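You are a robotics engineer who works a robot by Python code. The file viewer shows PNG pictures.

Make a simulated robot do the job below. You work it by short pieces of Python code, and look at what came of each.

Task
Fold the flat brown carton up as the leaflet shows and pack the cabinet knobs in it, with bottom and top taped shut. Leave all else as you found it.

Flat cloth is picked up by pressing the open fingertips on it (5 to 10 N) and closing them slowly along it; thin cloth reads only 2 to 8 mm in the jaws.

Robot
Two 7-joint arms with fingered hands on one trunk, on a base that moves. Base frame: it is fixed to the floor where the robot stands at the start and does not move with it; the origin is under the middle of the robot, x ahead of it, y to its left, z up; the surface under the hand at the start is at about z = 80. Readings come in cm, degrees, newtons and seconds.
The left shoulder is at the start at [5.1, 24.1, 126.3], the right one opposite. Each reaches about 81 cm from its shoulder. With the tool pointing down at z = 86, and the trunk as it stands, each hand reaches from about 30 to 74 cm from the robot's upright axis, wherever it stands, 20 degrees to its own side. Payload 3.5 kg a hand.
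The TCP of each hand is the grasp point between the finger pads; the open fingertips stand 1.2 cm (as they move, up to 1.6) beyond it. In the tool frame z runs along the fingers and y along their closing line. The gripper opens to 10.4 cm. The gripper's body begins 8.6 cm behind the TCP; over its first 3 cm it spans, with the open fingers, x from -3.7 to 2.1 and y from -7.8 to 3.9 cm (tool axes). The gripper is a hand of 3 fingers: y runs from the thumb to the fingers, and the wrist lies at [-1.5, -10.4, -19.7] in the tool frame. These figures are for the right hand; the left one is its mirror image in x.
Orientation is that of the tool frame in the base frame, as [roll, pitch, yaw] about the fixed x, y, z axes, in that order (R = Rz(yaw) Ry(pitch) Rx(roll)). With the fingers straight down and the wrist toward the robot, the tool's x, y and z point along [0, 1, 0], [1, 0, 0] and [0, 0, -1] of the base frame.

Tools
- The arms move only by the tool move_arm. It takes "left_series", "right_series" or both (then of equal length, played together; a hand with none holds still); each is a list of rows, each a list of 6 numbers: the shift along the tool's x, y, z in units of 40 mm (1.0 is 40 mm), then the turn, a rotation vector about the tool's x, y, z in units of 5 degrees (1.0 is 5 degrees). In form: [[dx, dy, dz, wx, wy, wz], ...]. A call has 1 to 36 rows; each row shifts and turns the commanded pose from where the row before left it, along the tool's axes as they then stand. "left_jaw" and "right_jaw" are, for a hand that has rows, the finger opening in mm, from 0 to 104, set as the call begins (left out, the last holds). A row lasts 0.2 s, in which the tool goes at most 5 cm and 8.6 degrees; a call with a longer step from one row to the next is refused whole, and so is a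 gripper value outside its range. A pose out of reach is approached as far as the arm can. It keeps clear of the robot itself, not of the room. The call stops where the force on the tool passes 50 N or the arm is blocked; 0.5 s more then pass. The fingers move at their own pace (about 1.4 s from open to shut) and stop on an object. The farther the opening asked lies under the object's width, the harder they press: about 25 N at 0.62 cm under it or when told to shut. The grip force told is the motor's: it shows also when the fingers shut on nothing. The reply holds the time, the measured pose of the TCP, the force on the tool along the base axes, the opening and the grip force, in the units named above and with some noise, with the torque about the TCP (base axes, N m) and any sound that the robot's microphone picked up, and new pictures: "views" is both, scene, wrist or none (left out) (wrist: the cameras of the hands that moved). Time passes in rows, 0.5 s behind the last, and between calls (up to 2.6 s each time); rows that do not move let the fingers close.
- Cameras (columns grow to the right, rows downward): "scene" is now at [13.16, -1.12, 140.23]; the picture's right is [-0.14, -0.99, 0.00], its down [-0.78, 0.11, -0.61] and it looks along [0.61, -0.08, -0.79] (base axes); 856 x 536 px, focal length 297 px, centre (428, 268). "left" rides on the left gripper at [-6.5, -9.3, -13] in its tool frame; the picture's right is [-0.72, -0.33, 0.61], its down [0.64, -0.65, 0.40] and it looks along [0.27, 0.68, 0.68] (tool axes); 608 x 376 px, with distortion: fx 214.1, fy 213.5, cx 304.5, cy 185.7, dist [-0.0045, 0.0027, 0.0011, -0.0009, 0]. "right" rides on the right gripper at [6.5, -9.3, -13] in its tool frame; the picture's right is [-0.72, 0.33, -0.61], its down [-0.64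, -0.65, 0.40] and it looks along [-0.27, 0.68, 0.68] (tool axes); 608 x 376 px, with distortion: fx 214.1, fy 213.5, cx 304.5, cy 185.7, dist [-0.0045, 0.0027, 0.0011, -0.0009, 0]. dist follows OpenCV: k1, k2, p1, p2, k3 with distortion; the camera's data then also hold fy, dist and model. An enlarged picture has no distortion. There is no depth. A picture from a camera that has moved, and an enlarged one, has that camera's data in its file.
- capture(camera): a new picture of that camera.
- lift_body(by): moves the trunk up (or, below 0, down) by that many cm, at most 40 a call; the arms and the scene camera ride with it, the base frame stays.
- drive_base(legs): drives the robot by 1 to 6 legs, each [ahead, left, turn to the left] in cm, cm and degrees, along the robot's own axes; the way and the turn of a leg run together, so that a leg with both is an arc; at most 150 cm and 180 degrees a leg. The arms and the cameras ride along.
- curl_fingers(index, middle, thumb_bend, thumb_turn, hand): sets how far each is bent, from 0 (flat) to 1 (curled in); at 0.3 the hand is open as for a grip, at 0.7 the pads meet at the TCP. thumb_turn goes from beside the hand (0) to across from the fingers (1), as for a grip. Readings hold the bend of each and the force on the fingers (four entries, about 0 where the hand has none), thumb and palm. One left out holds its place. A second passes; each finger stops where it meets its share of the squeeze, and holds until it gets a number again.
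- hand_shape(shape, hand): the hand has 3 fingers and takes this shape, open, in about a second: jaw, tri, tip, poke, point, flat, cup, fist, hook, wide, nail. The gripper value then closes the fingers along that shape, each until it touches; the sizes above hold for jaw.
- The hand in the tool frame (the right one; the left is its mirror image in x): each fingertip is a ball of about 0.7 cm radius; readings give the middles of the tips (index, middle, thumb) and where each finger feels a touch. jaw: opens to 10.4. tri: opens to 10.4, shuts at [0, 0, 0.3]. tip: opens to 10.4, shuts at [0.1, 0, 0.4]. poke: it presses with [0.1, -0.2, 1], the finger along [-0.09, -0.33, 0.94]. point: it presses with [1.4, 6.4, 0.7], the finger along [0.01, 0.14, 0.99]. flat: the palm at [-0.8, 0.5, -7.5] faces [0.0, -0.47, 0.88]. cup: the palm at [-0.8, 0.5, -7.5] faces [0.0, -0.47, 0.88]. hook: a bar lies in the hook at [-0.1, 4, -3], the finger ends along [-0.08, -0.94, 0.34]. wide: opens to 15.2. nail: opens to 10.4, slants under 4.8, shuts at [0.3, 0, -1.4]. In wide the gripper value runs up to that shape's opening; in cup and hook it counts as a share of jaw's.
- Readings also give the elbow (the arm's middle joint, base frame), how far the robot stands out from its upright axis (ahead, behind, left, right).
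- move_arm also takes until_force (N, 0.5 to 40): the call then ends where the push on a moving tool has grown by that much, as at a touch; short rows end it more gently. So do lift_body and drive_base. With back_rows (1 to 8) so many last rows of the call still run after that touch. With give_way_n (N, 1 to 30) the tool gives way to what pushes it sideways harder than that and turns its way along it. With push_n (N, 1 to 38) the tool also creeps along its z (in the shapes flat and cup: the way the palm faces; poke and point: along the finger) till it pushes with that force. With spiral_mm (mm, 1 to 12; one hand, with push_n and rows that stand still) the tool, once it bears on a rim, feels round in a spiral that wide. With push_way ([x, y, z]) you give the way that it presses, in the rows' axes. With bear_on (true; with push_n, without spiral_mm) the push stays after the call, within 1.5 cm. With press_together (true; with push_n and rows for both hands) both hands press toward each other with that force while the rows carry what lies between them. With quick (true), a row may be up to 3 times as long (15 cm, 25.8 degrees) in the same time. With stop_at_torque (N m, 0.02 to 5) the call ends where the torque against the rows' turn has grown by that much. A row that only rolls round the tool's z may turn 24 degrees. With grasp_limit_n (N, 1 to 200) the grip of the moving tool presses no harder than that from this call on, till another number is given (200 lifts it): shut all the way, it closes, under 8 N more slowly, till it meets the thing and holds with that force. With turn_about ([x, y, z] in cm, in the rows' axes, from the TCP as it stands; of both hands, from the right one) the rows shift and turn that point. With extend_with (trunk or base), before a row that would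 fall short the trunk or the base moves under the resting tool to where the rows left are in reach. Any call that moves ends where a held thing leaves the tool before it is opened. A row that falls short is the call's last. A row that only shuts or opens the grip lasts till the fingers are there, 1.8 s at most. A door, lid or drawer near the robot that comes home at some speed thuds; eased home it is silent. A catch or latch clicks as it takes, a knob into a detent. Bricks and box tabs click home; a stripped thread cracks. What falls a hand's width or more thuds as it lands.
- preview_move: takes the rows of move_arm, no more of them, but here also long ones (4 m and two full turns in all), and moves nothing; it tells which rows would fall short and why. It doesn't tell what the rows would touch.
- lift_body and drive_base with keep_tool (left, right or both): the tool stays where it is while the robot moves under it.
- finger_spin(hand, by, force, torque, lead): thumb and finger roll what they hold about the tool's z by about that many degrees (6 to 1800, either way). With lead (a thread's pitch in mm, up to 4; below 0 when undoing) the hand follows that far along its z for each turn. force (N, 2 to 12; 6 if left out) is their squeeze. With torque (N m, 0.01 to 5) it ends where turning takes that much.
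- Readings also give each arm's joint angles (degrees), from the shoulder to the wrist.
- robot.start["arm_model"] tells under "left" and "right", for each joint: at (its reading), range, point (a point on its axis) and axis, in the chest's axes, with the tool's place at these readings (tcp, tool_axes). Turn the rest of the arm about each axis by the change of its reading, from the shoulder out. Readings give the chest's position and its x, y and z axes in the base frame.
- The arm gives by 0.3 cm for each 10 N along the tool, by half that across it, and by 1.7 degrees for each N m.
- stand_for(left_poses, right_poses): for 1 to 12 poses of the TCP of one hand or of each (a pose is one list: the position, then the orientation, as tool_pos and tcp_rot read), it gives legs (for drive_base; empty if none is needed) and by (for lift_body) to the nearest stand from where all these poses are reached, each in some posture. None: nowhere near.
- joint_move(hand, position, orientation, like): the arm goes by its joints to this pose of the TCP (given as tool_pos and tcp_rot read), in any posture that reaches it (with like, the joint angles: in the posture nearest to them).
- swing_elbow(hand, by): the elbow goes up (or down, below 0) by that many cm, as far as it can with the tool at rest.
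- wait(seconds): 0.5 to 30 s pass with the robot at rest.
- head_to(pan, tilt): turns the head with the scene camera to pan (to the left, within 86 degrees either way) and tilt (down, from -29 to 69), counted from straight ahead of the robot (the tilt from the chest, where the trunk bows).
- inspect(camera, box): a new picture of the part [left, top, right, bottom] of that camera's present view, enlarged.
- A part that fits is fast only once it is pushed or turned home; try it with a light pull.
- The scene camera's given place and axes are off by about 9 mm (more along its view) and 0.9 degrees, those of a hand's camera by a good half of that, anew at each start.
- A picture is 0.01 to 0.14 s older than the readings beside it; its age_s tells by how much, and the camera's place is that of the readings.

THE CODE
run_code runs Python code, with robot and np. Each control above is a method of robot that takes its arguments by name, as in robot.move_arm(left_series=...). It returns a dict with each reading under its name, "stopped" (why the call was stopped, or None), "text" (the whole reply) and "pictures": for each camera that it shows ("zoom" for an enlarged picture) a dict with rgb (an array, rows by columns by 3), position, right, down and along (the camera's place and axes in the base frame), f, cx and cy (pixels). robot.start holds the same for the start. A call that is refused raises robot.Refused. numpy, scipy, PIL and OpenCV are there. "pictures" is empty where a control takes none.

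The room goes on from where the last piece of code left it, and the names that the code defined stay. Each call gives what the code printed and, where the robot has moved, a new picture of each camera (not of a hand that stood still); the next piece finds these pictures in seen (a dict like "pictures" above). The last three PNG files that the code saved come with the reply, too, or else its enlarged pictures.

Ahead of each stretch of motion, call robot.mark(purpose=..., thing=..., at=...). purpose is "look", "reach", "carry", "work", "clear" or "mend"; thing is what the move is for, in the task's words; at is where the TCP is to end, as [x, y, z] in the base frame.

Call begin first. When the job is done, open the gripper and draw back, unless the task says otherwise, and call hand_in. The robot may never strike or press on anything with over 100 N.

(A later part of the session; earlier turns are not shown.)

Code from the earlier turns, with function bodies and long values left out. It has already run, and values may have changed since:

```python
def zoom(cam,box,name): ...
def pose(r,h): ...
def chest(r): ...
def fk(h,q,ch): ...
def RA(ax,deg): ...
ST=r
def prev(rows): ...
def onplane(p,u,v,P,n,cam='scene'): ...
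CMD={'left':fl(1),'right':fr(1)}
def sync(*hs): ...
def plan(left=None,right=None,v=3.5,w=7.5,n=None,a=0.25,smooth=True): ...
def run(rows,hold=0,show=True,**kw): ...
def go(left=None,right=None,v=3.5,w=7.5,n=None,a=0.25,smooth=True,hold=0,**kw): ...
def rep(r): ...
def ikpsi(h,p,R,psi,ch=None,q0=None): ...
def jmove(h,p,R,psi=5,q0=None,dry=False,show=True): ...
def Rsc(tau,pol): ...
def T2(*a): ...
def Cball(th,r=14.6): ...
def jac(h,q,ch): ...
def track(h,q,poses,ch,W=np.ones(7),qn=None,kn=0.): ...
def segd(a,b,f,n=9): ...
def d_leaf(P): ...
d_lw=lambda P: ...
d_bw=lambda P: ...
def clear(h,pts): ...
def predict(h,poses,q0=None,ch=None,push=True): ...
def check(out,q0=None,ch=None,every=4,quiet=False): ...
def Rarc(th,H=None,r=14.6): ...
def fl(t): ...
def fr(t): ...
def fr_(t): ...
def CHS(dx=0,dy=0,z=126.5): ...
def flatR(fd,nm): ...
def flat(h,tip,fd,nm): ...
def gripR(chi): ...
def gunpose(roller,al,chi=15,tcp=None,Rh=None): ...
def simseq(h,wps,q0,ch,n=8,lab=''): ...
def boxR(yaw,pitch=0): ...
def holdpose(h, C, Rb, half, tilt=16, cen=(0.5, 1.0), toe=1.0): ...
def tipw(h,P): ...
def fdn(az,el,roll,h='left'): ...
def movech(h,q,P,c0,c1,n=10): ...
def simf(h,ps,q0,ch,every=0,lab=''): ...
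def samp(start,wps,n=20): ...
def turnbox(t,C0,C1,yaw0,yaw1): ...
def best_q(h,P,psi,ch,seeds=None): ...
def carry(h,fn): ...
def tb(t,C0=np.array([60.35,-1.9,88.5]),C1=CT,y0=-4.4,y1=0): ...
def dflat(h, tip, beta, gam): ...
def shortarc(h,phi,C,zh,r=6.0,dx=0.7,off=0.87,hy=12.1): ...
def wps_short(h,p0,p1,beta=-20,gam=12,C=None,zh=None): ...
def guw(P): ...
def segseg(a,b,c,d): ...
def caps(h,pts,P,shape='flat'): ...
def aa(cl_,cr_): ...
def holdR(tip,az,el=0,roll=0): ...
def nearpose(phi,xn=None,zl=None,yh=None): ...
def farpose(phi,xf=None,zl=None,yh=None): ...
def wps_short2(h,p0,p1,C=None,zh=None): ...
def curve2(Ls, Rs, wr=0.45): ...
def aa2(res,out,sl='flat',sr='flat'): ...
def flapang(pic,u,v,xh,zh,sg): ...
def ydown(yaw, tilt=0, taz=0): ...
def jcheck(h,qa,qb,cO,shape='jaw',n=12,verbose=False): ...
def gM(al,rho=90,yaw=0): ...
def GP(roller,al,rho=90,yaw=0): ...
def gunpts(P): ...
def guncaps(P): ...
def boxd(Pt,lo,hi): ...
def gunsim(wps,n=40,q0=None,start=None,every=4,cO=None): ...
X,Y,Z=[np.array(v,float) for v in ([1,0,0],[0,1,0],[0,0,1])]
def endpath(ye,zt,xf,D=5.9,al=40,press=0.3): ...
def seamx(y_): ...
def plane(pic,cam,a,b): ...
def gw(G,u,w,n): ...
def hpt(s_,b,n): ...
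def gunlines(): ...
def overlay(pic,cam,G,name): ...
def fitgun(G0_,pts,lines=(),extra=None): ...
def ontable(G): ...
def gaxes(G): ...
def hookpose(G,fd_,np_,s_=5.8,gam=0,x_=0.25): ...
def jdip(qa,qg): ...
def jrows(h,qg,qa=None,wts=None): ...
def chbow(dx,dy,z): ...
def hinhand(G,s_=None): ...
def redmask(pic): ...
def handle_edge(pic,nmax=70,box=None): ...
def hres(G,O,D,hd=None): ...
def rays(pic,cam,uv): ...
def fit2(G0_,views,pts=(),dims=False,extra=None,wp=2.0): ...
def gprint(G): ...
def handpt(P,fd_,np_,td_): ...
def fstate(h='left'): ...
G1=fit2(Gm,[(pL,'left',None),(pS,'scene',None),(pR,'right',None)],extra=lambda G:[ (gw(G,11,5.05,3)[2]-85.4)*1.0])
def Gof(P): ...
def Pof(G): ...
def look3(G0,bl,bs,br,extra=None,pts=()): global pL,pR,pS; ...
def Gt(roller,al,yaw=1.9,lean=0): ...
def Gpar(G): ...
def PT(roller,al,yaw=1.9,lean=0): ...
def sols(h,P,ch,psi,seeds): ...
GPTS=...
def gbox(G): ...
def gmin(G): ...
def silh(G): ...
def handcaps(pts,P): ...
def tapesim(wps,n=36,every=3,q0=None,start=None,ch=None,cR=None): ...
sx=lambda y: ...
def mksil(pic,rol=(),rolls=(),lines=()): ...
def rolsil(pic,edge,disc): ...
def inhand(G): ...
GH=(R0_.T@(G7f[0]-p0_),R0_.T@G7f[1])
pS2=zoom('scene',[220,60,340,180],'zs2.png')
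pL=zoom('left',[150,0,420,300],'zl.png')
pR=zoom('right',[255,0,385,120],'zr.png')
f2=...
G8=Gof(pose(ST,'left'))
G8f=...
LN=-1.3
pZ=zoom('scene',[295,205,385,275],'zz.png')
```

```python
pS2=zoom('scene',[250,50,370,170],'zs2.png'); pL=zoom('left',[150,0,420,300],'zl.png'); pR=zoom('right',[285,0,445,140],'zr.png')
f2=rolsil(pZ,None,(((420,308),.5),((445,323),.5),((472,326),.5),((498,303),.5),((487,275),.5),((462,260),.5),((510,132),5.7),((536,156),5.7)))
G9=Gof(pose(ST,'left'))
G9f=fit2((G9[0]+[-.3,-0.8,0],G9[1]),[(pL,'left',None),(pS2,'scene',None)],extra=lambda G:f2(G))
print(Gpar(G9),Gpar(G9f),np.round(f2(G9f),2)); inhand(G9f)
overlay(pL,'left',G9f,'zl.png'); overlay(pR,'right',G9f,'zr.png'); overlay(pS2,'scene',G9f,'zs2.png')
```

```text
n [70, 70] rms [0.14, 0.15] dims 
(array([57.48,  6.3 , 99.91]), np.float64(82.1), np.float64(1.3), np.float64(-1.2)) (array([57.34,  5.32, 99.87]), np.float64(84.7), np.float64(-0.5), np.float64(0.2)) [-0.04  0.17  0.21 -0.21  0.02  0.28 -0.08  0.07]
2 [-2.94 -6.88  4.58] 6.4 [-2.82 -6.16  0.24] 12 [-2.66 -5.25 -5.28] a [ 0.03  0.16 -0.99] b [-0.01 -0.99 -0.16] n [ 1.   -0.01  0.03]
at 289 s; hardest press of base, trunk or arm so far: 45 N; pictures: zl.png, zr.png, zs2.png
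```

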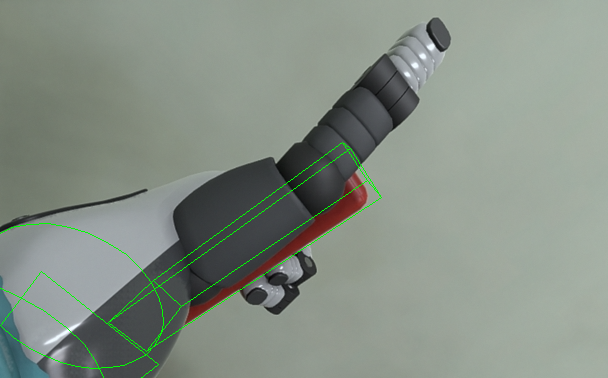

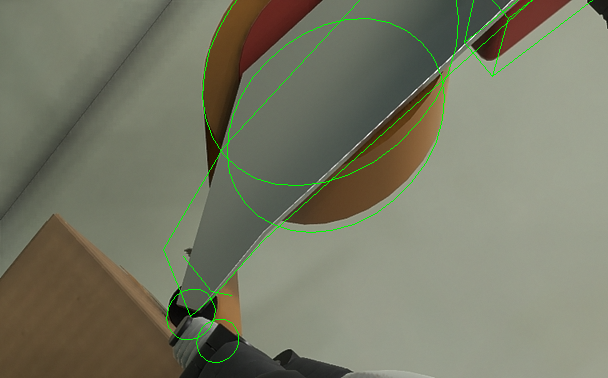

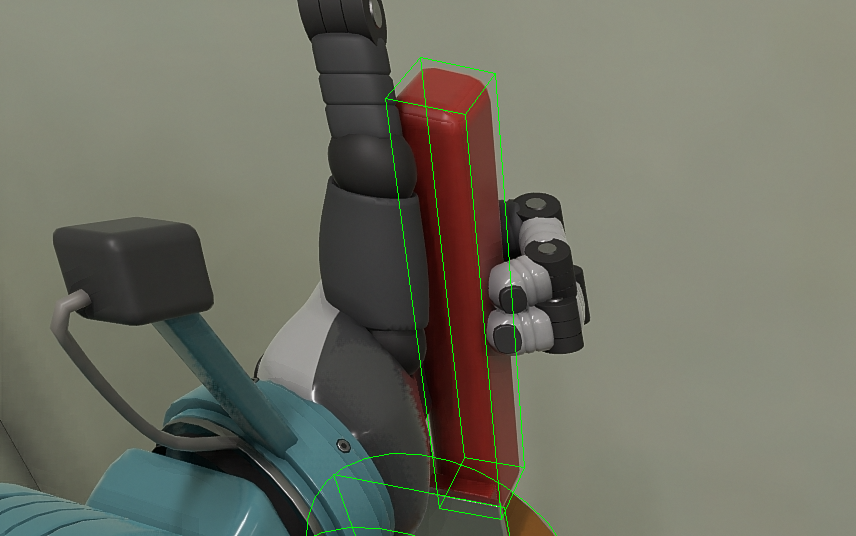

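```python
GH_old=GH
p0_,R0_=pose(ST,'left'); GH=(R0_.T@(G9f[0]-p0_),R0_.T@G9f[1])
print(Gpar(Gof(CMD['left'])))
sx=lambda y:57.15-0.028*(y-9.6)
def PF(y,z,al,N,th,x=None,yaw=1.5,lean=0,c=2.0,M0=0.0):
    # wanted roller centre (y,z), gun angle al; normal force N on the roller toward direction th (0:+y, 90:+z, 180:-y)
    a=np.radians(al); t=np.radians(th); Fv=N*np.array([np.cos(t),np.sin(t)])+0.07*N*np.array([np.sin(t),-np.cos(t)])
    u=np.array([-np.cos(a),np.sin(a)]); w=np.array([np.sin(a),np.cos(a)])
    M=0.224*(Fv@w)-4.1*(0.114*np.cos(a)+0.03*np.sin(a))-M0; dl=c*M
    q_=np.array([y,z])-w*dl-u*0.05*(Fv@u)
    return PT([sx(y) if x is None else x,q_[0],q_[1]],al+np.degrees(dl/22.4),yaw,lean)
ZT=99.88
wt=[PF(2,ZT,82,5.5,90),PF(-4,ZT,72,5.5,90),PF(-9,ZT,61,5.2,90),PF(-12.5,ZT,53,5,90)]
print([Gpar(Gof(w))[:2] for w in wt])
tapesim(wt,n=16,every=2)
r=go(left=wt,v=1.7,w=3,hold=3); fstate('left')
pZ=zoom('scene',[375,190,475,270],'zz.png')
overlay(pZ,'scene',Gof(pose(ST,'left')),'zz.png'); print(Gpar(Gof(pose(ST,'left'))))
```

```text
(array([57.51,  5.02, 99.55]), np.float64(85.5), np.float64(-0.4), np.float64(0.1))
[(array([57.36,  1.9 , 99.59]), np.float64(82.4)), (array([57.53, -4.3 , 99.51]), np.float64(73.0)), (array([57.67, -9.42, 99.4 ]), np.float64(62.5)), (array([ 57.77, -12.96,  99.3 ]), np.float64(54.8))]
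1 [57.38  2.24 99.6 ] 82.7 [ 32   6 -15 113  18 -47  87] psi 13 elb [ 22.  15. 103.] wr [ 41.   7. 122.] aa 2.3 roller fing leaf 39.1 
3 [57.41 -0.19 99.62] 79.2 [ 34   2 -19 111  11 -49  87] psi 11 elb [ 23.  12. 103.] wr [ 42.   3. 122.] aa 1.1 roller fing leaf 36.5 
5 [57.48 -2.58 99.57] 75.7 [ 35  -3 -22 108   4 -50  87] psi 9 elb [ 23.   9. 104.] wr [ 42.  -1. 122.] aa 1.2 roller fing leaf 33.3 
7 [57.55 -4.84 99.52] 71.9 [ 36  -7 -26 104  -2 -50  86] psi 8 elb [ 23.   7. 104.] wr [ 42.  -4. 122.] aa 2.3 roller fing leaf 30.2 
9 [57.6  -6.88 99.49] 67.7 [ 37 -11 -29  99  -8 -50  86] psi 7 elb [ 24.   5. 105.] wr [ 42.  -8. 122.] aa 3.6 plate2 fing leaf 27.2 
11 [57.66 -8.93 99.41] 63.6 [ 39 -15 -32  93 -13 -50  87] psi 7 elb [ 24.   3. 106.] wr [ 42. -12. 122.] aa 3.4 elb cam leaf 24.3 
13 [ 57.71 -10.94  99.37] 59.2 [ 41 -19 -34  86 -19 -50  87] psi 7 elb [ 24.   1. 107.] wr [ 42. -16. 121.] aa 2.2 elb cam leaf 21.3 
15 [ 57.77 -12.96  99.3 ] 54.8 [ 44 -22 -38  78 -23 -50  91] psi 10 elb [ 25.  -1. 109.] wr [ 42. -19. 121.] aa 2.1 elb cam leaf 18.1 
t 295.5 stopped: None
  L [60.83, -30.74, 116.44] [149.1, 59.1, 87.8] F [0.3, -1.5, 2.4] M [0.54, 0.01, -0.02] gap 8.45 grip 22.8 ff [18.1, 10.0, 0.0, 0.0, 1.7, 16.2] 
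     q [68.1, -5.4, -70.7, 78.1, -8.4, -58.7, 127.1] elb [32.9, 6.44, 115.95]
  R [43.4, -5.47, 92.84] [153.4, 0.1, 119.9] F [0.2, -0.3, 9.6] M [0.32, -0.63, 0.0] gap 0.0 grip 0.0 ff [3.6, 4.9, 0.0, 0.0, 0.0, 0.0] 
     q [34.7, 18.2, -73.8, 110.6, -16.2, -59.6, 58.6] elb [21.29, -42.95, 103.42]
  chest [3.52, -12.07, 128.3] [0.9973, 0.0016, -0.0734] out [61.2, 24.0, 29.8, 36.9] base [0.87, -12.29, -0.0]
  >> left_mean force: [0.2, -0.53, 1.65]
  >> left_touch: [[-0.51, -0.72, -5.56], [0.31, -1.09, -6.01], [-6.39, -1.34, -7.25]]
  >> right_mean force: [-0.49, -0.72, 8.12]
  >> right_touch: [[1.26, 9.38, -2.03], [-1.07, 10.44, -1.46], -]
  >> left joints allow a turn about the tool's z of: [60.0, -110.0]
  >> heard: rip, rip, rip, rip
  >> hardest press of base, trunk or arm so far: 45 N
  >> stops so far: 1
bend [0.97, 1.0, 0.35, 0.04] fd [-3.2 -3.9 -3.5] np [-4.3 -4.4 -6.4] x [ -0.6   0.6 -10.3] ff [18.1, 10.0, 0.0, 0.0, 1.7, 16.2]
  touch fd,np,x [[-3.3, -4.6, -0.51], [-3.8, -4.8, 0.31], [-4.6, -5.8, -6.39]]
(array([ 57.93, -12.82,  99.52]), np.float64(54.2), np.float64(1.5), np.float64(-0.4))
at 295 s; hardest press of base, trunk or arm so far: 45 N; pictures: scene, right, left, zz.png
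```

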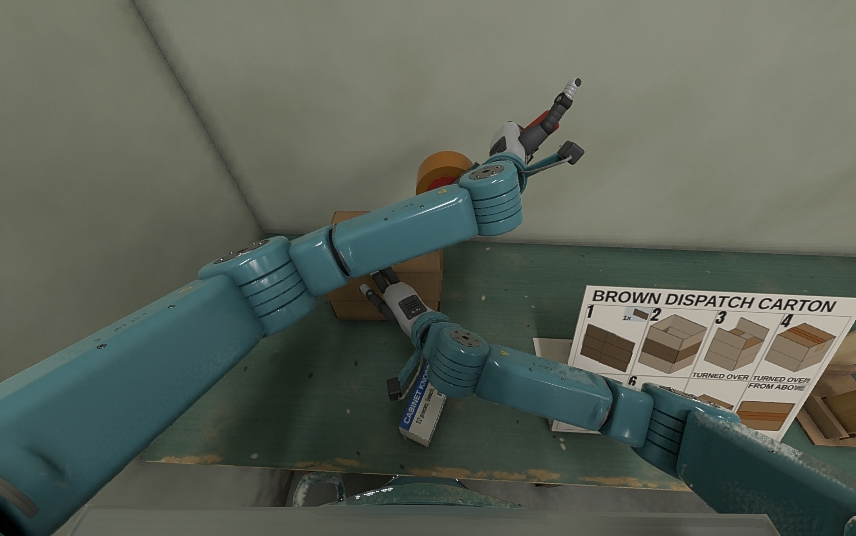

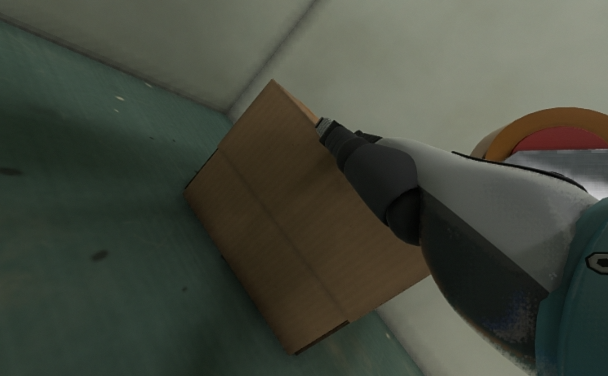

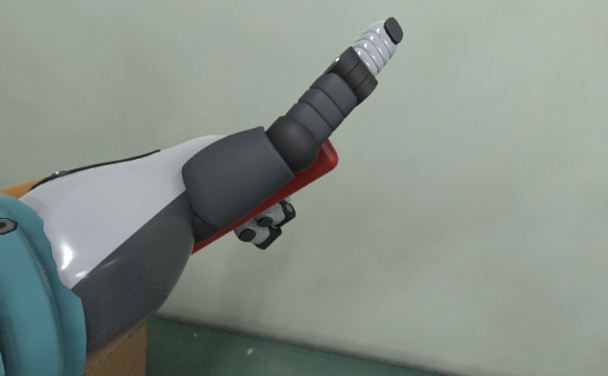

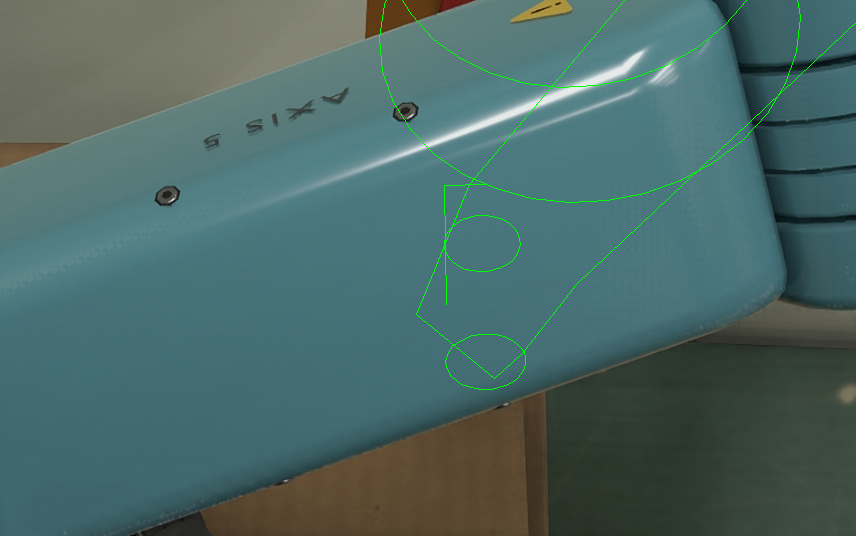

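```python
def arcR(th,al,N,E=(-14.25,98.62)): t=np.radians(th); return PF(E[0]+1.25*np.cos(t),E[1]+1.25*np.sin(t),al,N,th)
wt=[arcR(90,50,4.5),arcR(120,48.5,4),arcR(150,47.5,3.3),arcR(180,47,2.8),PF(-15.5,97.2,47,2.8,180)]
print([Gpar(Gof(w))[:2] for w in wt])
tapesim(wt,n=10,every=2)
rows,out=plan(left=wt,v=0.9,w=2); o=prev(rows)
if 'every row is in reach' in o['text']:
    r=run(rows,hold=3); fstate('left'); print(Gpar(Gof(pose(ST,'left'))))
```

```text
[(array([ 57.82, -14.62,  99.35]), np.float64(51.6)), (array([ 57.84, -14.5 ,  99.77]), np.float64(47.7)), (array([ 57.85, -14.37,  99.91]), np.float64(44.5)), (array([ 57.85, -14.2 ,  99.69]), np.float64(42.7)), (array([ 57.85, -14.2 ,  98.27]), np.float64(42.7))]
1 [ 57.8  -14.18  99.36] 52.8 [ 69  -9 -71  73  -9 -58 127] psi 58 elb [ 32.   5. 116.] wr [ 42. -21. 121.] aa 8.5 fore wr leaf 16.6 
3 [ 57.82 -14.61  99.52] 50.2 [ 70 -12 -72  69  -8 -58 126] psi 58 elb [ 32.   3. 117.] wr [ 42. -23. 121.] aa 8.2 fore wr leaf 15.4 
5 [ 57.84 -14.48  99.84] 46.7 [ 71 -14 -74  66  -7 -58 123] psi 60 elb [ 32.   2. 117.] wr [ 42. -24. 121.] aa 7.9 fore wr leaf 14.6 
7 [ 57.85 -14.32  99.82] 43.5 [ 71 -16 -75  62  -6 -58 122] psi 61 elb [ 32.   1. 118.] wr [ 42. -25. 120.] aa 7.5 fore wr leaf 13.5 
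9 [ 57.85 -14.2   98.27] 42.7 [ 70 -16 -76  60  -8 -57 123] psi 61 elb [ 31.   1. 117.] wr [ 42. -25. 118.] aa 6.4 fore wr leaf 12.1 
every row is in reach
left fingertips at the last pose, as now bent (base frame): [[57.7, -32.4, 114.6], [57.1, -31.4, 113.8], [57.2, -37.3, 123.2]]
t 299.0 stopped: None
  L [61.03, -35.19, 111.31] [150.5, 46.1, 89.1] F [0.2, 0.5, 2.3] M [0.73, -0.01, 0.01] gap 8.69 grip 26.4 ff [19.2, 10.9, 0.0, 0.0, 0.1, 22.6] 
     q [78.8, -15.8, -88.9, 59.6, 1.7, -57.6, 131.8] elb [32.7, 1.14, 120.65]
  R [43.42, -5.45, 92.86] [153.4, 0.0, 120.0] F [0.6, -0.4, 8.5] M [0.36, -0.57, 0.03] gap 0.0 grip 0.1 ff [3.9, 4.5, 0.1, 0.0, 0.1, 0.0] 
     q [34.8, 18.2, -73.7, 110.6, -16.1, -59.6, 58.6] elb [21.58, -42.97, 103.07]
  chest [3.52, -12.06, 128.3] [0.9973, 0.0016, -0.0734] out [61.5, 24.0, 30.5, 36.9] base [0.87, -12.29, -0.0]
  >> left_mean force: [-0.33, -0.15, 2.2]
  >> left_touch: [[-0.48, -0.72, -5.58], [0.46, -1.12, -5.96], -]
  >> right_mean force: [0.01, -0.32, 8.36]
  >> right_touch: [[1.15, 9.43, -2.03], [-1.13, 10.46, -1.46], -]
  >> left joints allow a turn about the tool's z of: [60.0, -20.0]
  >> heard: rip
  >> hardest press of base, trunk or arm so far: 45 N
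  >> stops so far: 1
bend [0.97, 1.0, 0.34, 0.0] fd [-3.2 -3.8 -3.8] np [-4.3 -4.5 -6.7] x [ -0.55   0.59 -10.38] ff [19.2, 10.9, 0.0, 0.0, 0.1, 22.6]
  touch fd,np,x [[-3.3, -4.6, -0.48], [-3.8, -4.7, 0.46], None]
(array([ 57.93, -13.93,  98.89]), np.float64(41.2), np.float64(1.6), np.float64(-0.2))
at 299 s; hardest press of base, trunk or arm so far: 45 N; pictures: scene, left
```

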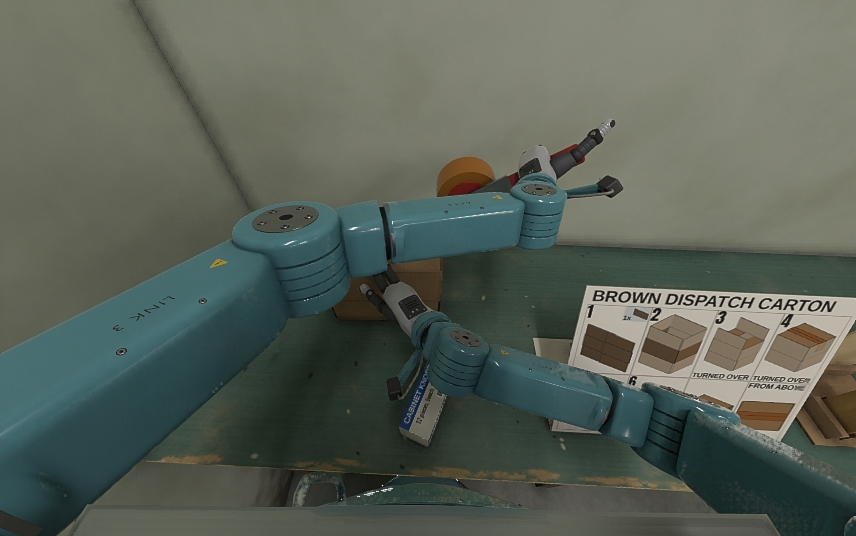

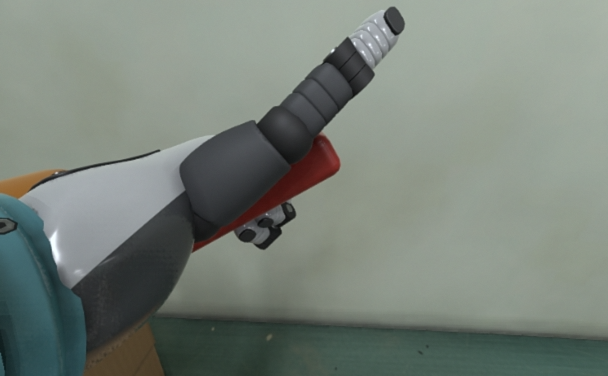

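```python
xx=57.85
wt=[PT([xx,-15.2,98.9],43,1.5),PT([xx,-15.6,98.5],43,1.5),PT([xx,-15.2,97.9],43,1.5),PT([xx,-14.6,97.5],43,1.5)]
rows,out=plan(left=wt,v=0.6,w=2); o=prev(rows)
if 'every row is in reach' in o['text']:
    r=run(rows,hold=3); fstate('left'); print(Gpar(Gof(pose(ST,'left'))))
```

```text
every row is in reach
left fingertips at the last pose, as now bent (base frame): [[57.7, -32.6, 113.8], [57.2, -31.7, 113.1], [57.0, -37.5, 122.7]]
t 301.5 stopped: None
  L [60.95, -35.45, 110.74] [150.2, 46.4, 88.6] F [0.4, -0.2, 3.8] M [1.06, 0.02, 0.03] gap 8.72 grip 30.3 ff [21.1, 12.2, 0.1, 0.1, 0.1, 27.8] 
     q [78.6, -16.5, -90.2, 58.3, 1.3, -56.8, 133.3] elb [32.43, 0.73, 120.74]
  R [43.52, -5.47, 92.93] [153.1, 0.2, 120.0] F [0.3, -0.7, 8.2] M [0.33, -0.66, -0.05] gap 9.62 grip 0.1 ff [1.8, 7.3, 0.0, 0.0, 0.0, 0.1] 
     q [34.7, 18.2, -73.8, 110.5, -16.5, -59.5, 58.6] elb [21.31, -43.01, 103.06]
  chest [3.48, -12.08, 128.36] [0.9973, 0.0016, -0.0728] out [61.4, 24.0, 30.6, 36.9] base [0.87, -12.29, -0.0]
  >> left_mean force: [0.32, -0.53, 4.02]
  >> left_touch: [[-0.51, -0.79, -5.51], [0.36, -1.11, -5.94], -]
  >> right_mean force: [-0.7, -0.41, 9.11]
  >> right_touch: [[1.18, 9.3, -1.8], [-1.1, 10.37, -1.42], -]
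  >> left joints allow a turn about the tool's z of: [60.0, -20.0]
  >> hardest press of base, trunk or arm so far: 45 N
  >> stops so far: 1
bend [0.97, 1.0, 0.34, 0.0] fd [-3.2 -3.8 -3.8] np [-4.2 -4.4 -6.7] x [ -0.56   0.62 -10.38] ff [21.1, 12.2, 0.1, 0.1, 0.1, 27.8]
  touch fd,np,x [[-3.3, -4.5, -0.51], [-3.8, -4.7, 0.36], None]
(array([ 58.  , -14.24,  98.19]), np.float64(41.5), np.float64(1.3), np.float64(-0.4))
at 301 s; hardest press of base, trunk or arm so far: 45 N; pictures: scene, right, left
```

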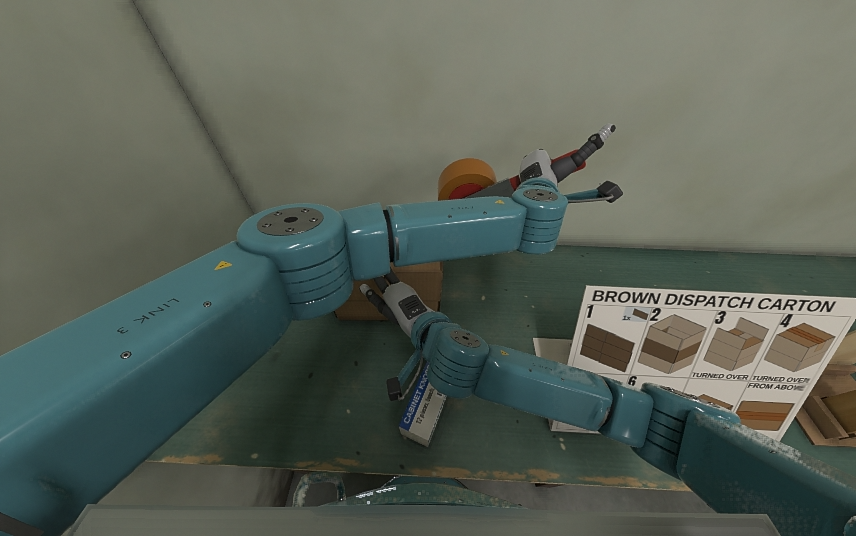

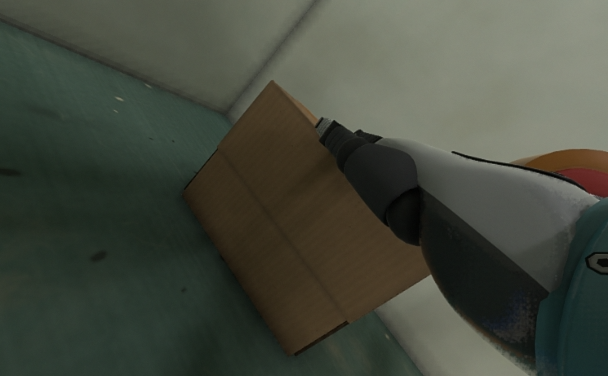

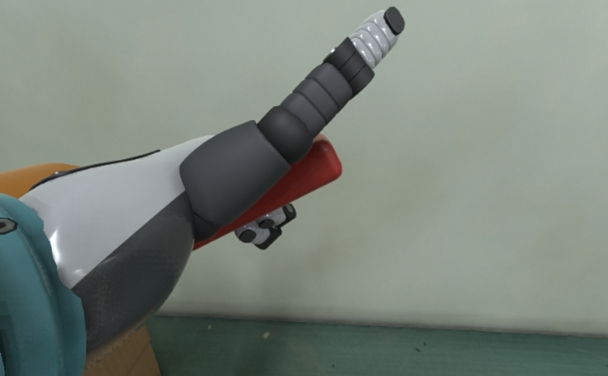

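```python
pS=zoom('scene',[420,120,640,260],'zs.png'); pL=zoom('left',[150,0,420,300],'zl.png'); pC=zoom('scene',[380,245,480,330],'zc.png')
G10=Gof(pose(ST,'left')); overlay(pS,'scene',G10,'zs.png')
pL2=zoom('left',[0,150,300,376],'zl2.png')
```

```text
at 301 s; hardest press of base, trunk or arm so far: 45 N; pictures: zc.png, zs.png, zl2.png
```

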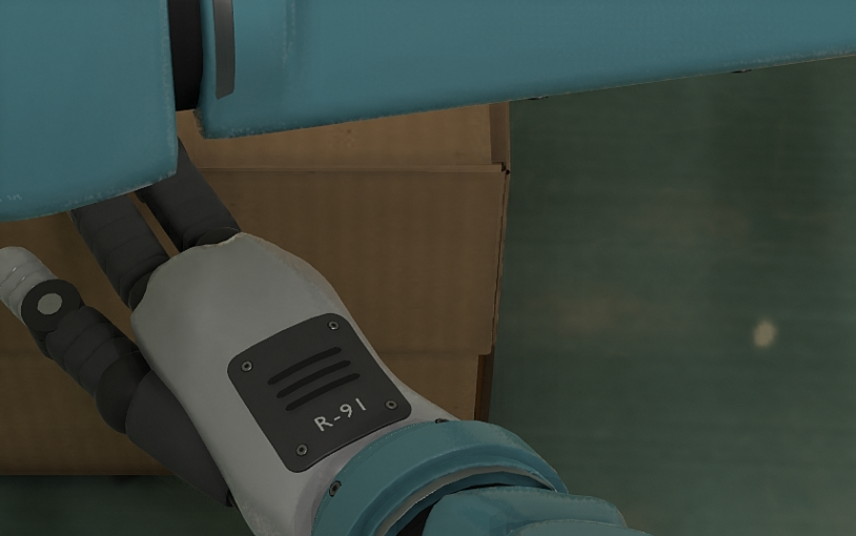

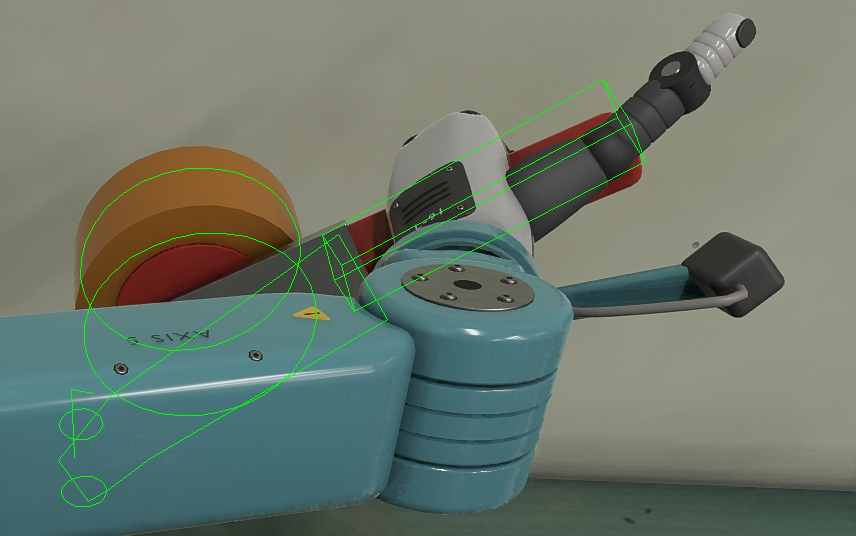

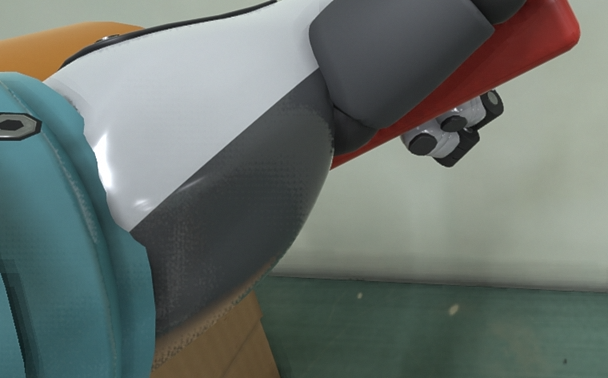

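```python
print('nr',np.round(onplane(pC,510,172,[0,0,98.7],Z),2),'edge',np.round(onplane(pC,511,105,[0,0,98.7],Z),2))
f1=mksil(pS,rolls=(((197,146),5.5),((135,165),5.5),((90,208),5.5),((255,163),5.5),((290,205),5.5),((190,206),.5),((120,232),.5),((260,218),.5),((78,300),.5)))
G10f=fit2((G10[0]+[0,1,1.5],RA(X,5)@G10[1]),[(pL,'left',None),(pS,'scene',[500,90,680,220])],extra=lambda G:f1(G)+[(gw(G,0,0,3)[2]-99.85)*1,(hinhand(G,6.4)[2]-0.3)*1])
print(Gpar(G10),Gpar(G10f),np.round(f1(G10f),2)); inhand(G10f)
overlay(pS,'scene',G10f,'zs.png')
```

```text
nr [ 48.8  -14.73  98.7 ] edge [ 51.48 -14.81  98.7 ]
n [70, 70] rms [0.02, 0.03] dims 
(array([ 58.  , -14.24,  98.19]), np.float64(41.5), np.float64(1.3), np.float64(-0.4)) (array([ 57.64, -12.51,  99.72]), np.float64(35.1), np.float64(-0.9), np.float64(3.1)) [ 0.11 -0.16 -0.25  0.14  0.1   0.02 -0.09  0.13 -0.27]
2 [-3.08 -7.07  4.78] 6.4 [-2.96 -5.88  0.54] 12 [-2.82 -4.36 -4.85] a [ 0.03  0.27 -0.96] b [ 0.07 -0.96 -0.27] n [1.   0.06 0.04]
at 301 s; hardest press of base, trunk or arm so far: 45 N; pictures: zs.png
```

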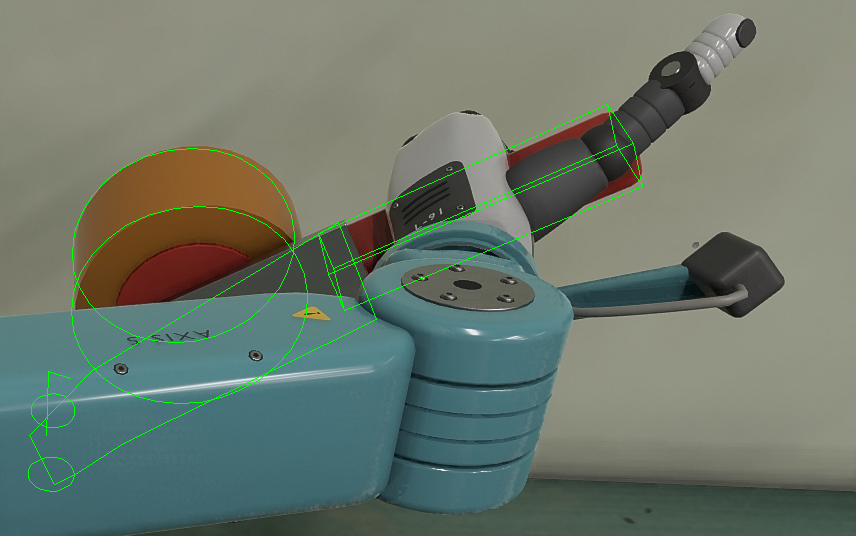

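```python
E_=(-14.75,98.6)
wt=[PF(-13.8,ZT,42,5,90,c=2.8),arcR(95,44,4.5,E_),arcR(120,45,4,E_),arcR(145,46,3.3,E_),arcR(180,46.5,2.5,E_),PF(-16.0,97.4,46.5,2.5,180)]
wt=[(w[0]+(np.array([0,-.25,.1]) if 0<i<4 else 0),w[1]) for i,w in enumerate(wt)]
print([Gpar(Gof(w))[:2] for w in wt])
rows,out=plan(left=wt,v=0.7,w=2); o=prev(rows)
if 'every row is in reach' in o['text']:
    r=run(rows,hold=3); fstate('left'); print(Gpar(Gof(pose(ST,'left'))))
```

```text
[(array([ 57.81, -14.54,  98.83]), np.float64(45.3)), (array([ 57.83, -15.4 ,  99.41]), np.float64(45.5)), (array([ 57.85, -15.31,  99.83]), np.float64(44.4)), (array([ 57.86, -15.19, 100.  ]), np.float64(43.4)), (array([ 57.87, -14.79,  99.62]), np.float64(42.5)), (array([ 57.87, -14.79,  98.42]), np.float64(42.5))]
every row is in reach
left fingertips at the last pose, as now bent (base frame): [[57.7, -33.0, 114.5], [57.1, -32.1, 113.8], [57.0, -37.9, 123.4]]
t 304.8 stopped: None
  L [60.92, -35.86, 111.27] [150.3, 47.6, 88.6] F [-0.4, 0.5, -3.9] M [-0.5, -0.16, 0.02] gap 8.45 grip 20.5 ff [17.0, 12.5, 0.1, 0.0, 4.5, 7.1] 
     q [77.9, -17.0, -88.3, 57.8, 0.1, -56.4, 133.0] elb [32.47, 0.53, 120.29]
  R [43.57, -5.33, 92.87] [153.2, 0.1, 120.0] F [-1.0, -0.8, 7.8] M [0.38, -0.62, -0.03] gap 9.62 grip 0.0 ff [4.1, 4.0, 0.0, 0.0, 0.0, 0.1] 
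     q [34.6, 18.2, -73.8, 110.5, -16.4, -59.5, 58.7] elb [21.31, -43.01, 103.06]
  chest [3.55, -12.07, 128.36] [0.9973, 0.0016, -0.0734] out [61.5, 24.0, 30.6, 36.9] base [0.87, -12.29, -0.0]
  >> left_mean force: [-0.08, -0.1, -4.17]
  >> left_touch: [[-1.14, 2.05, -7.1], [0.52, -1.12, -5.89], [-5.95, -1.22, -7.66]]
  >> right_mean force: [-0.84, -0.62, 8.61]
  >> right_touch: [[1.18, 9.38, -1.94], [-0.99, 10.39, -1.46], -]
  >> left joints allow a turn about the tool's z of: [60.0, -20.0]
  >> heard: snap
  >> hardest press of base, trunk or arm so far: 45 N
  >> stops so far: 1
bend [0.98, 1.0, 0.34, 0.02] fd [-3.3 -3.9 -3.8] np [-4.5 -4.4 -6. ] x [ -0.58   0.52 -10.4 ] ff [17.0, 12.5, 0.1, 0.0, 4.5, 7.1]
  touch fd,np,x [[-1.5, -7.2, -1.14], [-3.8, -4.7, 0.52], [-4.7, -6.2, -5.95]]
(array([ 57.98, -14.91,  98.29]), np.float64(42.7), np.float64(1.3), np.float64(-0.3))
at 305 s; hardest press of base, trunk or arm so far: 45 N; pictures: scene, left
```

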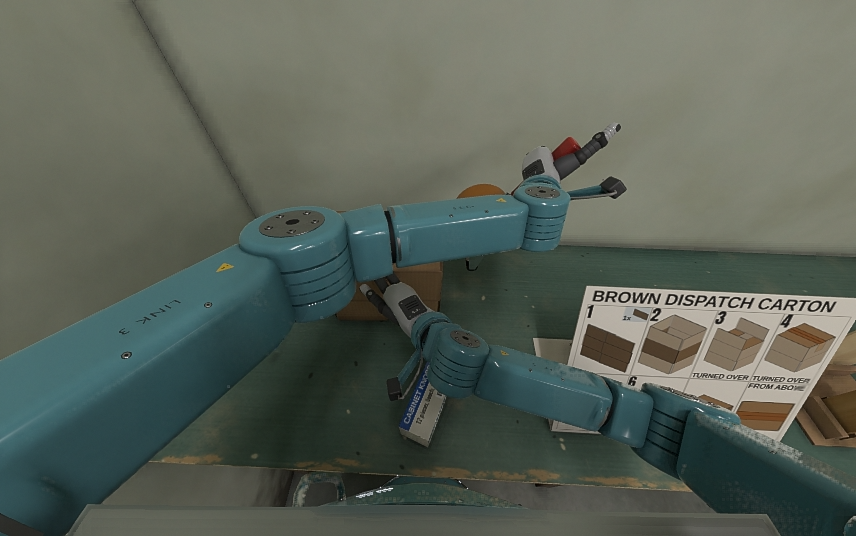

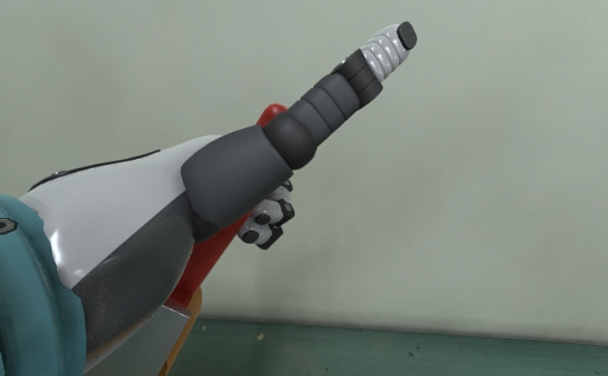

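```python
pS=zoom('scene',[420,110,660,290],'zs.png'); pL=zoom('left',[120,60,380,376],'zl.png'); pZ=zoom('scene',[435,245,495,290],'zz.png')
G11=Gof(pose(ST,'left'))
hc_=gw(G11,*hpt(6.4,0,2.8)); Rr=RA(X,-22); G11g=(hc_+Rr@(G11[0]-hc_),Rr@G11[1]); overlay(pS,'scene',G11g,'zs.png'); overlay(pL,'left',G11g,'zl.png'); overlay(pZ,'scene',G11g,'zz.png')
```

```text
at 305 s; hardest press of base, trunk or arm so far: 45 N; pictures: zs.png, zl.png, zz.png
```

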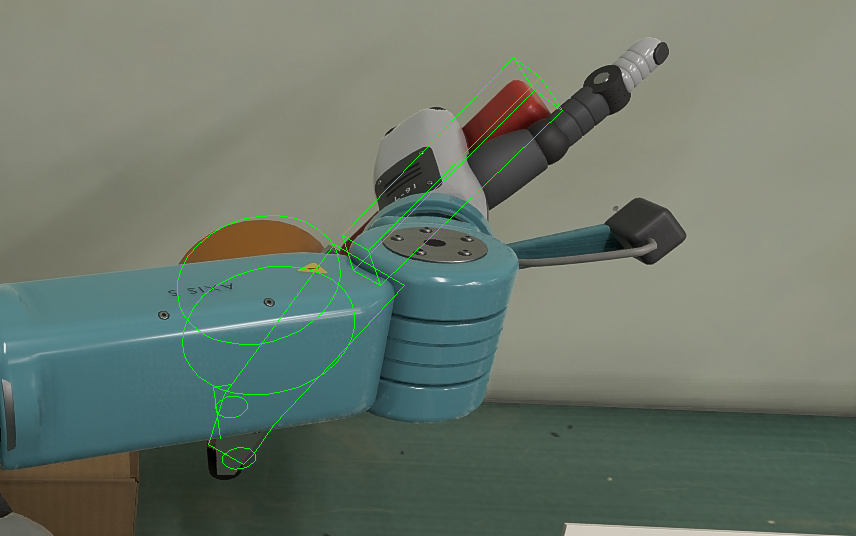

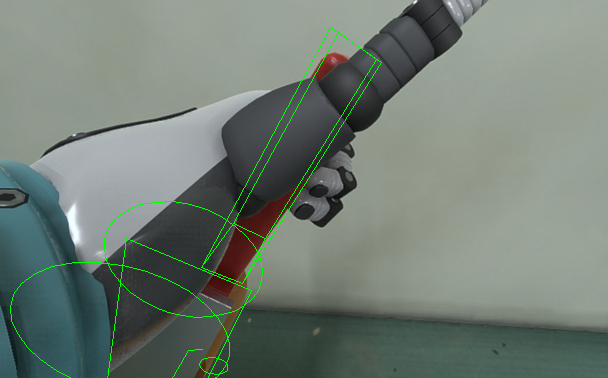

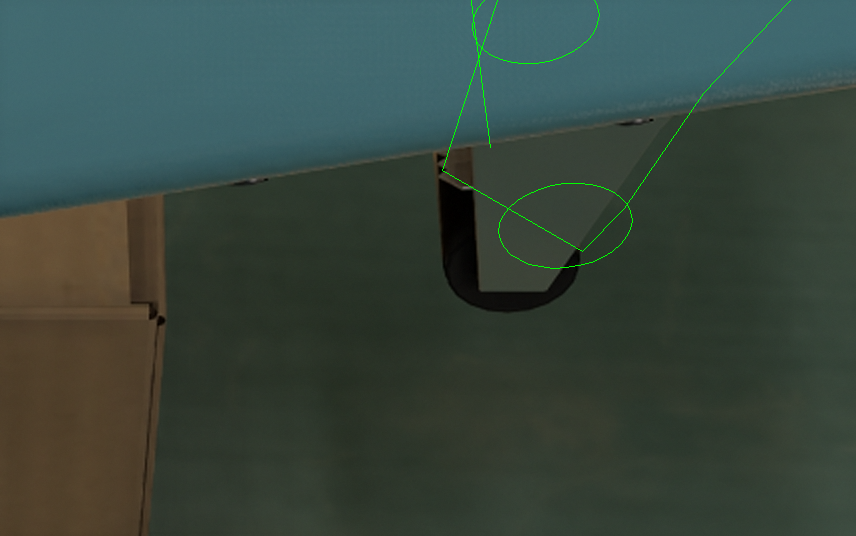

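```python
f1=mksil(pS,rolls=(((180,262),5.5),((210,233),5.5),((260,220),5.5),((305,232),5.5)))
f2=rolsil(pZ,None,(((444,265),.5),((465,301),.5),((507,312),.5),((555,297),.5),((579,262),.5)))
G11f=fit2((G11g[0]+[0,.5,-.8],G11g[1]),[(pL,'left',[200,180,330,310]),(pL,'left',[300,40,360,90]),(pS,'scene',[455,70,570,150])],pts=[(pL,'left',(232,307),(18.11,.34,0))],extra=lambda G:f1(G)+f2(G))
print(Gpar(G11f),np.round(f1(G11f),2),np.round(f2(G11f),2)); inhand(G11f); gprint(G11f)
overlay(pS,'scene',G11f,'zs.png'); overlay(pL,'left',G11f,'zl.png')
```

```text
n [70, 39, 70] rms [0.44, 0.05, 0.03] dims 
(array([ 57.03, -21.53,  93.25]), np.float64(62.8), np.float64(-3.0), np.float64(3.8)) [ 0.05  0.03 -0.02 -0.07] [-0.04  0.07  0.1  -0.08  0.06]
2 [-3.33 -5.12  5.04] 6.4 [-3.12 -5.93  0.72] 12 [-2.86 -6.96 -4.78] a [ 0.05 -0.18 -0.98] b [ 0.09 -0.98  0.19] n [1.   0.09 0.03]
a [ 0.03 -0.53  0.85] n [ 1.   -0.05 -0.07] {'roller': [57.0, -21.5, 93.3], 'roll0': [55.3, -22.0, 105.5], 'roll1': [60.3, -22.2, 105.2], 'hbase': [57.6, -27.6, 109.2], 'hend': [57.9, -34.4, 120.2], 'plateB': [54.7, -29.4, 109.7], 'plateT': [54.3, -18.9, 95.7]}
at 305 s; hardest press of base, trunk or arm so far: 45 N; pictures: zs.png, zl.png
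```

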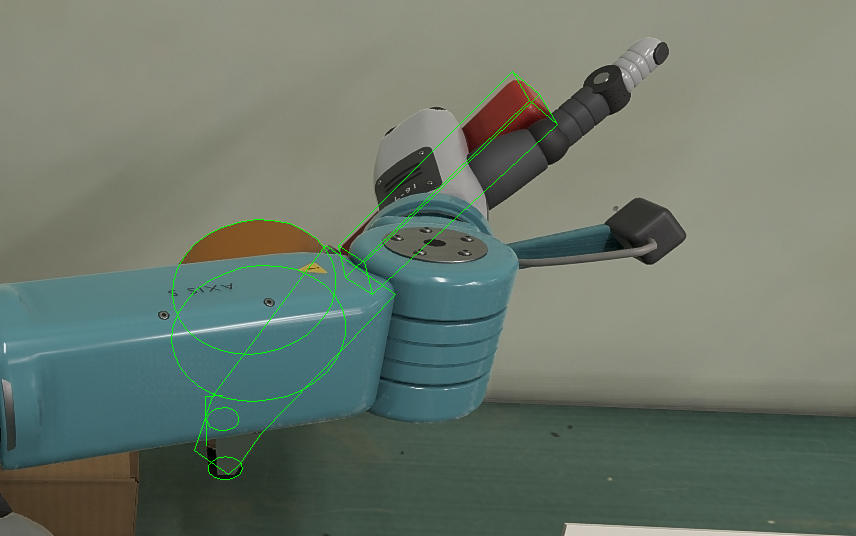

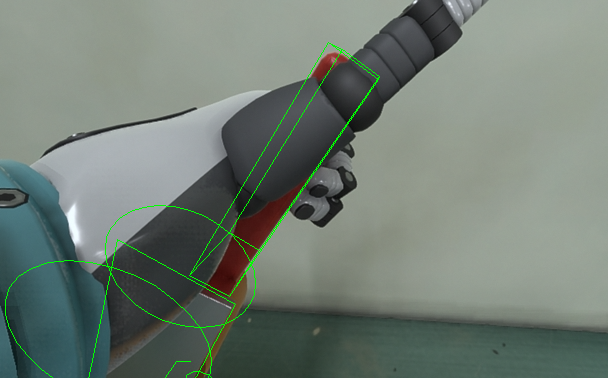

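```python
sync()
p0_,R0_=pose(ST,'left'); GH=(R0_.T@(G11f[0]-p0_),R0_.T@G11f[1])
print('standing',Gpar(G1))
BLO=np.array([48.0,-15.0,80]); BHI=np.array([66.3,9.8,98.9])
W1=PT([57.5,-20.5,102],66,-2,3)
W3=PT([72.3,3,102.5],98,7)
rows,out=plan(left=[W1],v=3,w=5); res=check(out,every=2)
qa=res['left'][-1][0]
qg=ikpsi('left',*W3,10,None,[45,10,0,70,70,-40,50])[0]; print(qg)
for t in np.linspace(0,1,11):
    a,B,pts,_=fk('left',qa+(qg-qa)*t,chest(ST)); G=Gof((a,B)); print(Gpar(G),round(gbox(G),1),np.round(pts[3],0),'bw',round(min(d_bw(gw(G,*m)) for m in GPTS),1))
rows,out=plan(left=[W1,PT([63,-9,103.5],80,2),W3],v=3,w=5); res=check(out,every=2)
```

```text
standing (array([74.57, -4.8 , 81.3 ]), np.float64(136.1), np.float64(18.3), np.float64(1.4))
l 1 [ 61.2 -34.8 116.1] [ 82 -14 -85  64   4 -60 130] psi 77 elb [ 33.5   2.  122.4] wr [ 42.5 -24.5 122.6] 
l 3 [ 61.5 -33.7 120.8] [ 86 -12 -81  68   8 -63 128] psi 77 elb [ 34.3   3.2 124.5] wr [ 42.6 -23.4 127. ] 
left min clearance {'lwall': 22.2, 'leaf': 11.7, 'bwall': 27.4, 'bench': 33.8} max err 0.0 0.0
[ 55.29   4.69  -9.02  74.23  18.71 -35.14  77.13]
(array([ 57.5, -20.5, 102. ]), np.float64(66.0), np.float64(-2.0), np.float64(3.0)) 5.1 [ 34.   3. 124.] bw 15.2
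(array([ 57.61, -20.74, 102.38]), np.float64(69.6), np.float64(-4.0), np.float64(5.8)) 5.5 [ 34.   4. 123.] bw 14.2
(array([ 58.22, -20.57, 102.88]), np.float64(73.4), np.float64(-5.8), np.float64(7.6)) 5.7 [ 34.   5. 122.] bw 12.9
(array([ 59.3 , -19.92, 103.42]), np.float64(77.4), np.float64(-7.2), np.float64(8.5)) 5.5 [ 34.   6. 121.] bw 11.5
(array([ 60.79, -18.71, 103.92]), np.float64(81.4), np.float64(-8.0), np.float64(8.5)) 5.0 [ 34.   7. 119.] bw 9.9
(array([ 62.61, -16.89, 104.29]), np.float64(85.1), np.float64(-7.9), np.float64(7.9)) 4.3 [ 34.   8. 118.] bw 8.4
(array([ 64.66, -14.4 , 104.48]), np.float64(88.6), np.float64(-6.9), np.float64(6.7)) 4.2 [ 33.   9. 117.] bw 6.8
(array([ 66.8 , -11.19, 104.42]), np.float64(91.7), np.float64(-4.8), np.float64(5.1)) 4.6 [ 33.  10. 115.] bw 5.5
(array([ 68.91,  -7.22, 104.08]), np.float64(94.3), np.float64(-1.8), np.float64(3.4)) 4.2 [ 32.  12. 114.] bw 4.3
(array([ 70.8 ,  -2.49, 103.44]), np.float64(96.4), np.float64(2.1), np.float64(1.7)) 3.7 [ 32.  13. 113.] bw 3.3
(array([ 72.3,   3. , 102.5]), np.float64(98.0), np.float64(7.0), np.float64(-0.0)) 3.8 [ 31.  14. 112.] bw 2.2
l 1 [ 60.9 -35.8 112.9] [ 79 -16 -87  60   1 -58 132] psi 77 elb [ 32.8   0.8 121.2] wr [ 42.3 -25.5 119.8] 
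l 3 [ 61.1 -35.2 117.2] [ 83 -15 -84  64   5 -61 130] psi 77 elb [ 33.5   1.7 123. ] wr [ 42.3 -24.9 123.8] 
l 5 [ 61.5 -33.6 120.9] [ 86 -11 -81  68   8 -63 128] psi 77 elb [ 34.3   3.3 124.5] wr [ 42.6 -23.3 127.1] 
l 7 [ 62.4 -30.4 122.8] [ 86  -5 -79  75   6 -64 131] psi 76 elb [ 35.    6.4 124.3] wr [ 43.2 -20.1 127.9] 
l 9 [ 63.9 -25.4 124.1] [ 85   3 -77  82   6 -62 133] psi 75 elb [ 35.5  10.9 123.8] wr [ 44.4 -15.2 128.3] 
l 11 [ 65.7 -19.9 124.9] [ 85  12 -78  87   6 -59 138] psi 77 elb [ 35.3  15.7 124.2] wr [ 45.9  -9.8 128.2] 
l 13 [ 67.4 -15.1 125.2] [ 83  19 -76  89   4 -54 140] psi 76 elb [ 34.5  19.2 123.4] wr [ 47.5  -5.3 127.5] 
l 15 [ 69.3 -10.6 125.4] [ 81  24 -74  89   3 -48 143] psi 74 elb [ 33.6  21.9 122.6] wr [ 49.1  -1.  126.9] 
l 17 [ 71.4  -6.1 125.5] [ 80  28 -72  86   3 -42 146] psi 73 elb [ 32.7  23.9 122.1] wr [ 51.    3.2 126.2] 
l 19 [ 73.5  -1.8 125.6] [ 78  31 -69  81   2 -35 149] psi 72 elb [ 32.   25.1 121.6] wr [ 53.    7.1 125.5] 
l 21 [ 75.2   1.3 125.6] [ 77  32 -68  76   2 -29 150] psi 71 elb [ 31.7  25.6 121.4] wr [ 54.5   9.8 125. ] 
l 23 [ 75.8   2.4 125.6] [ 77  32 -67  74   2 -27 151] psi 71 elb [ 31.6  25.7 121.4] wr [ 55.1  10.9 124.8] 
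left min clearance {'lwall': 6.6, 'leaf': 10.3, 'bwall': 16.4, 'bench': 32.4} max err 0.0 0.0
at 305 s; hardest press of base, trunk or arm so far: 45 N; pictures: none, as the robot has not moved
```

```python
W3=PT([72.0,3,102.5],98,6)
robot.mark(purpose='carry',thing='tape gun',at=[float(x) for x in W3[0]])
r=go(left=[W1],v=2.8,w=5,show=False); sync('left'); print(ST['left_finger forces'],ST['left_ft_force'],r['stopped'])
qg=ikpsi('left',*W3,5,None,[55,5,-9,74,19,-35,77])[0]
r=jmove('left',*W3,psi=5,q0=qg); fstate('left')
pC=zoom('scene',[290,150,470,330],'zc.png')
```

```text
[16.7, 12.1, 0.0, 0.1, 4.4, 7.4] [0.3, -0.3, -3.8] None
left like [ 54.   2.  -5.  75.  21. -37.  71.] err 0.0 0.0 psi 5
t 308.3 stopped: None
  L [75.6, 2.36, 125.58] [130.4, 82.1, 79.5] F [-0.8, -0.1, -4.7] M [-0.31, -0.23, 0.0] gap 8.43 grip 18.3 ff [15.3, 9.1, 0.0, 0.1, 3.4, 8.8] 
     q [79.7, 33.3, -71.6, 74.9, 0.6, -25.9, 155.7] elb [31.45, 26.63, 122.37]
  R [43.56, -5.4, 92.86] [153.2, -0.1, 120.1] F [-0.5, -0.2, 8.0] M [0.37, -0.55, 0.01] gap 0.01 grip 0.1 ff [5.1, 3.0, 0.0, 0.0, 0.0, 0.0] 
     q [34.6, 18.3, -73.8, 110.6, -16.3, -59.4, 58.7] elb [21.32, -42.75, 103.06]
  chest [3.62, -11.98, 128.25] [0.9973, 0.0016, -0.0738] out [75.4, 24.0, 45.7, 36.9] base [0.87, -12.3, -0.0]
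  >> left_touch: [[-1.14, 2.04, -6.96], [0.49, -1.05, -5.98], [-6.01, -1.16, -7.68]]
  >> right_touch: [[1.19, 9.39, -2.04], [-1.02, 10.39, -1.51], -]
  >> hardest press of base, trunk or arm so far: 45 N
  >> stops so far: 1
bend [0.98, 1.0, 0.34, 0.03] fd [-3.3 -3.9 -3.8] np [-4.5 -4.4 -5.9] x [ -0.58   0.52 -10.35] ff [15.3, 9.1, 0.0, 0.1, 3.4, 8.8]
  touch fd,np,x [[-1.5, -7.1, -1.14], [-3.7, -4.8, 0.49], [-4.6, -6.2, -6.01]]
at 308 s; hardest press of base, trunk or arm so far: 45 N; pictures: scene, right, left, zc.png
```

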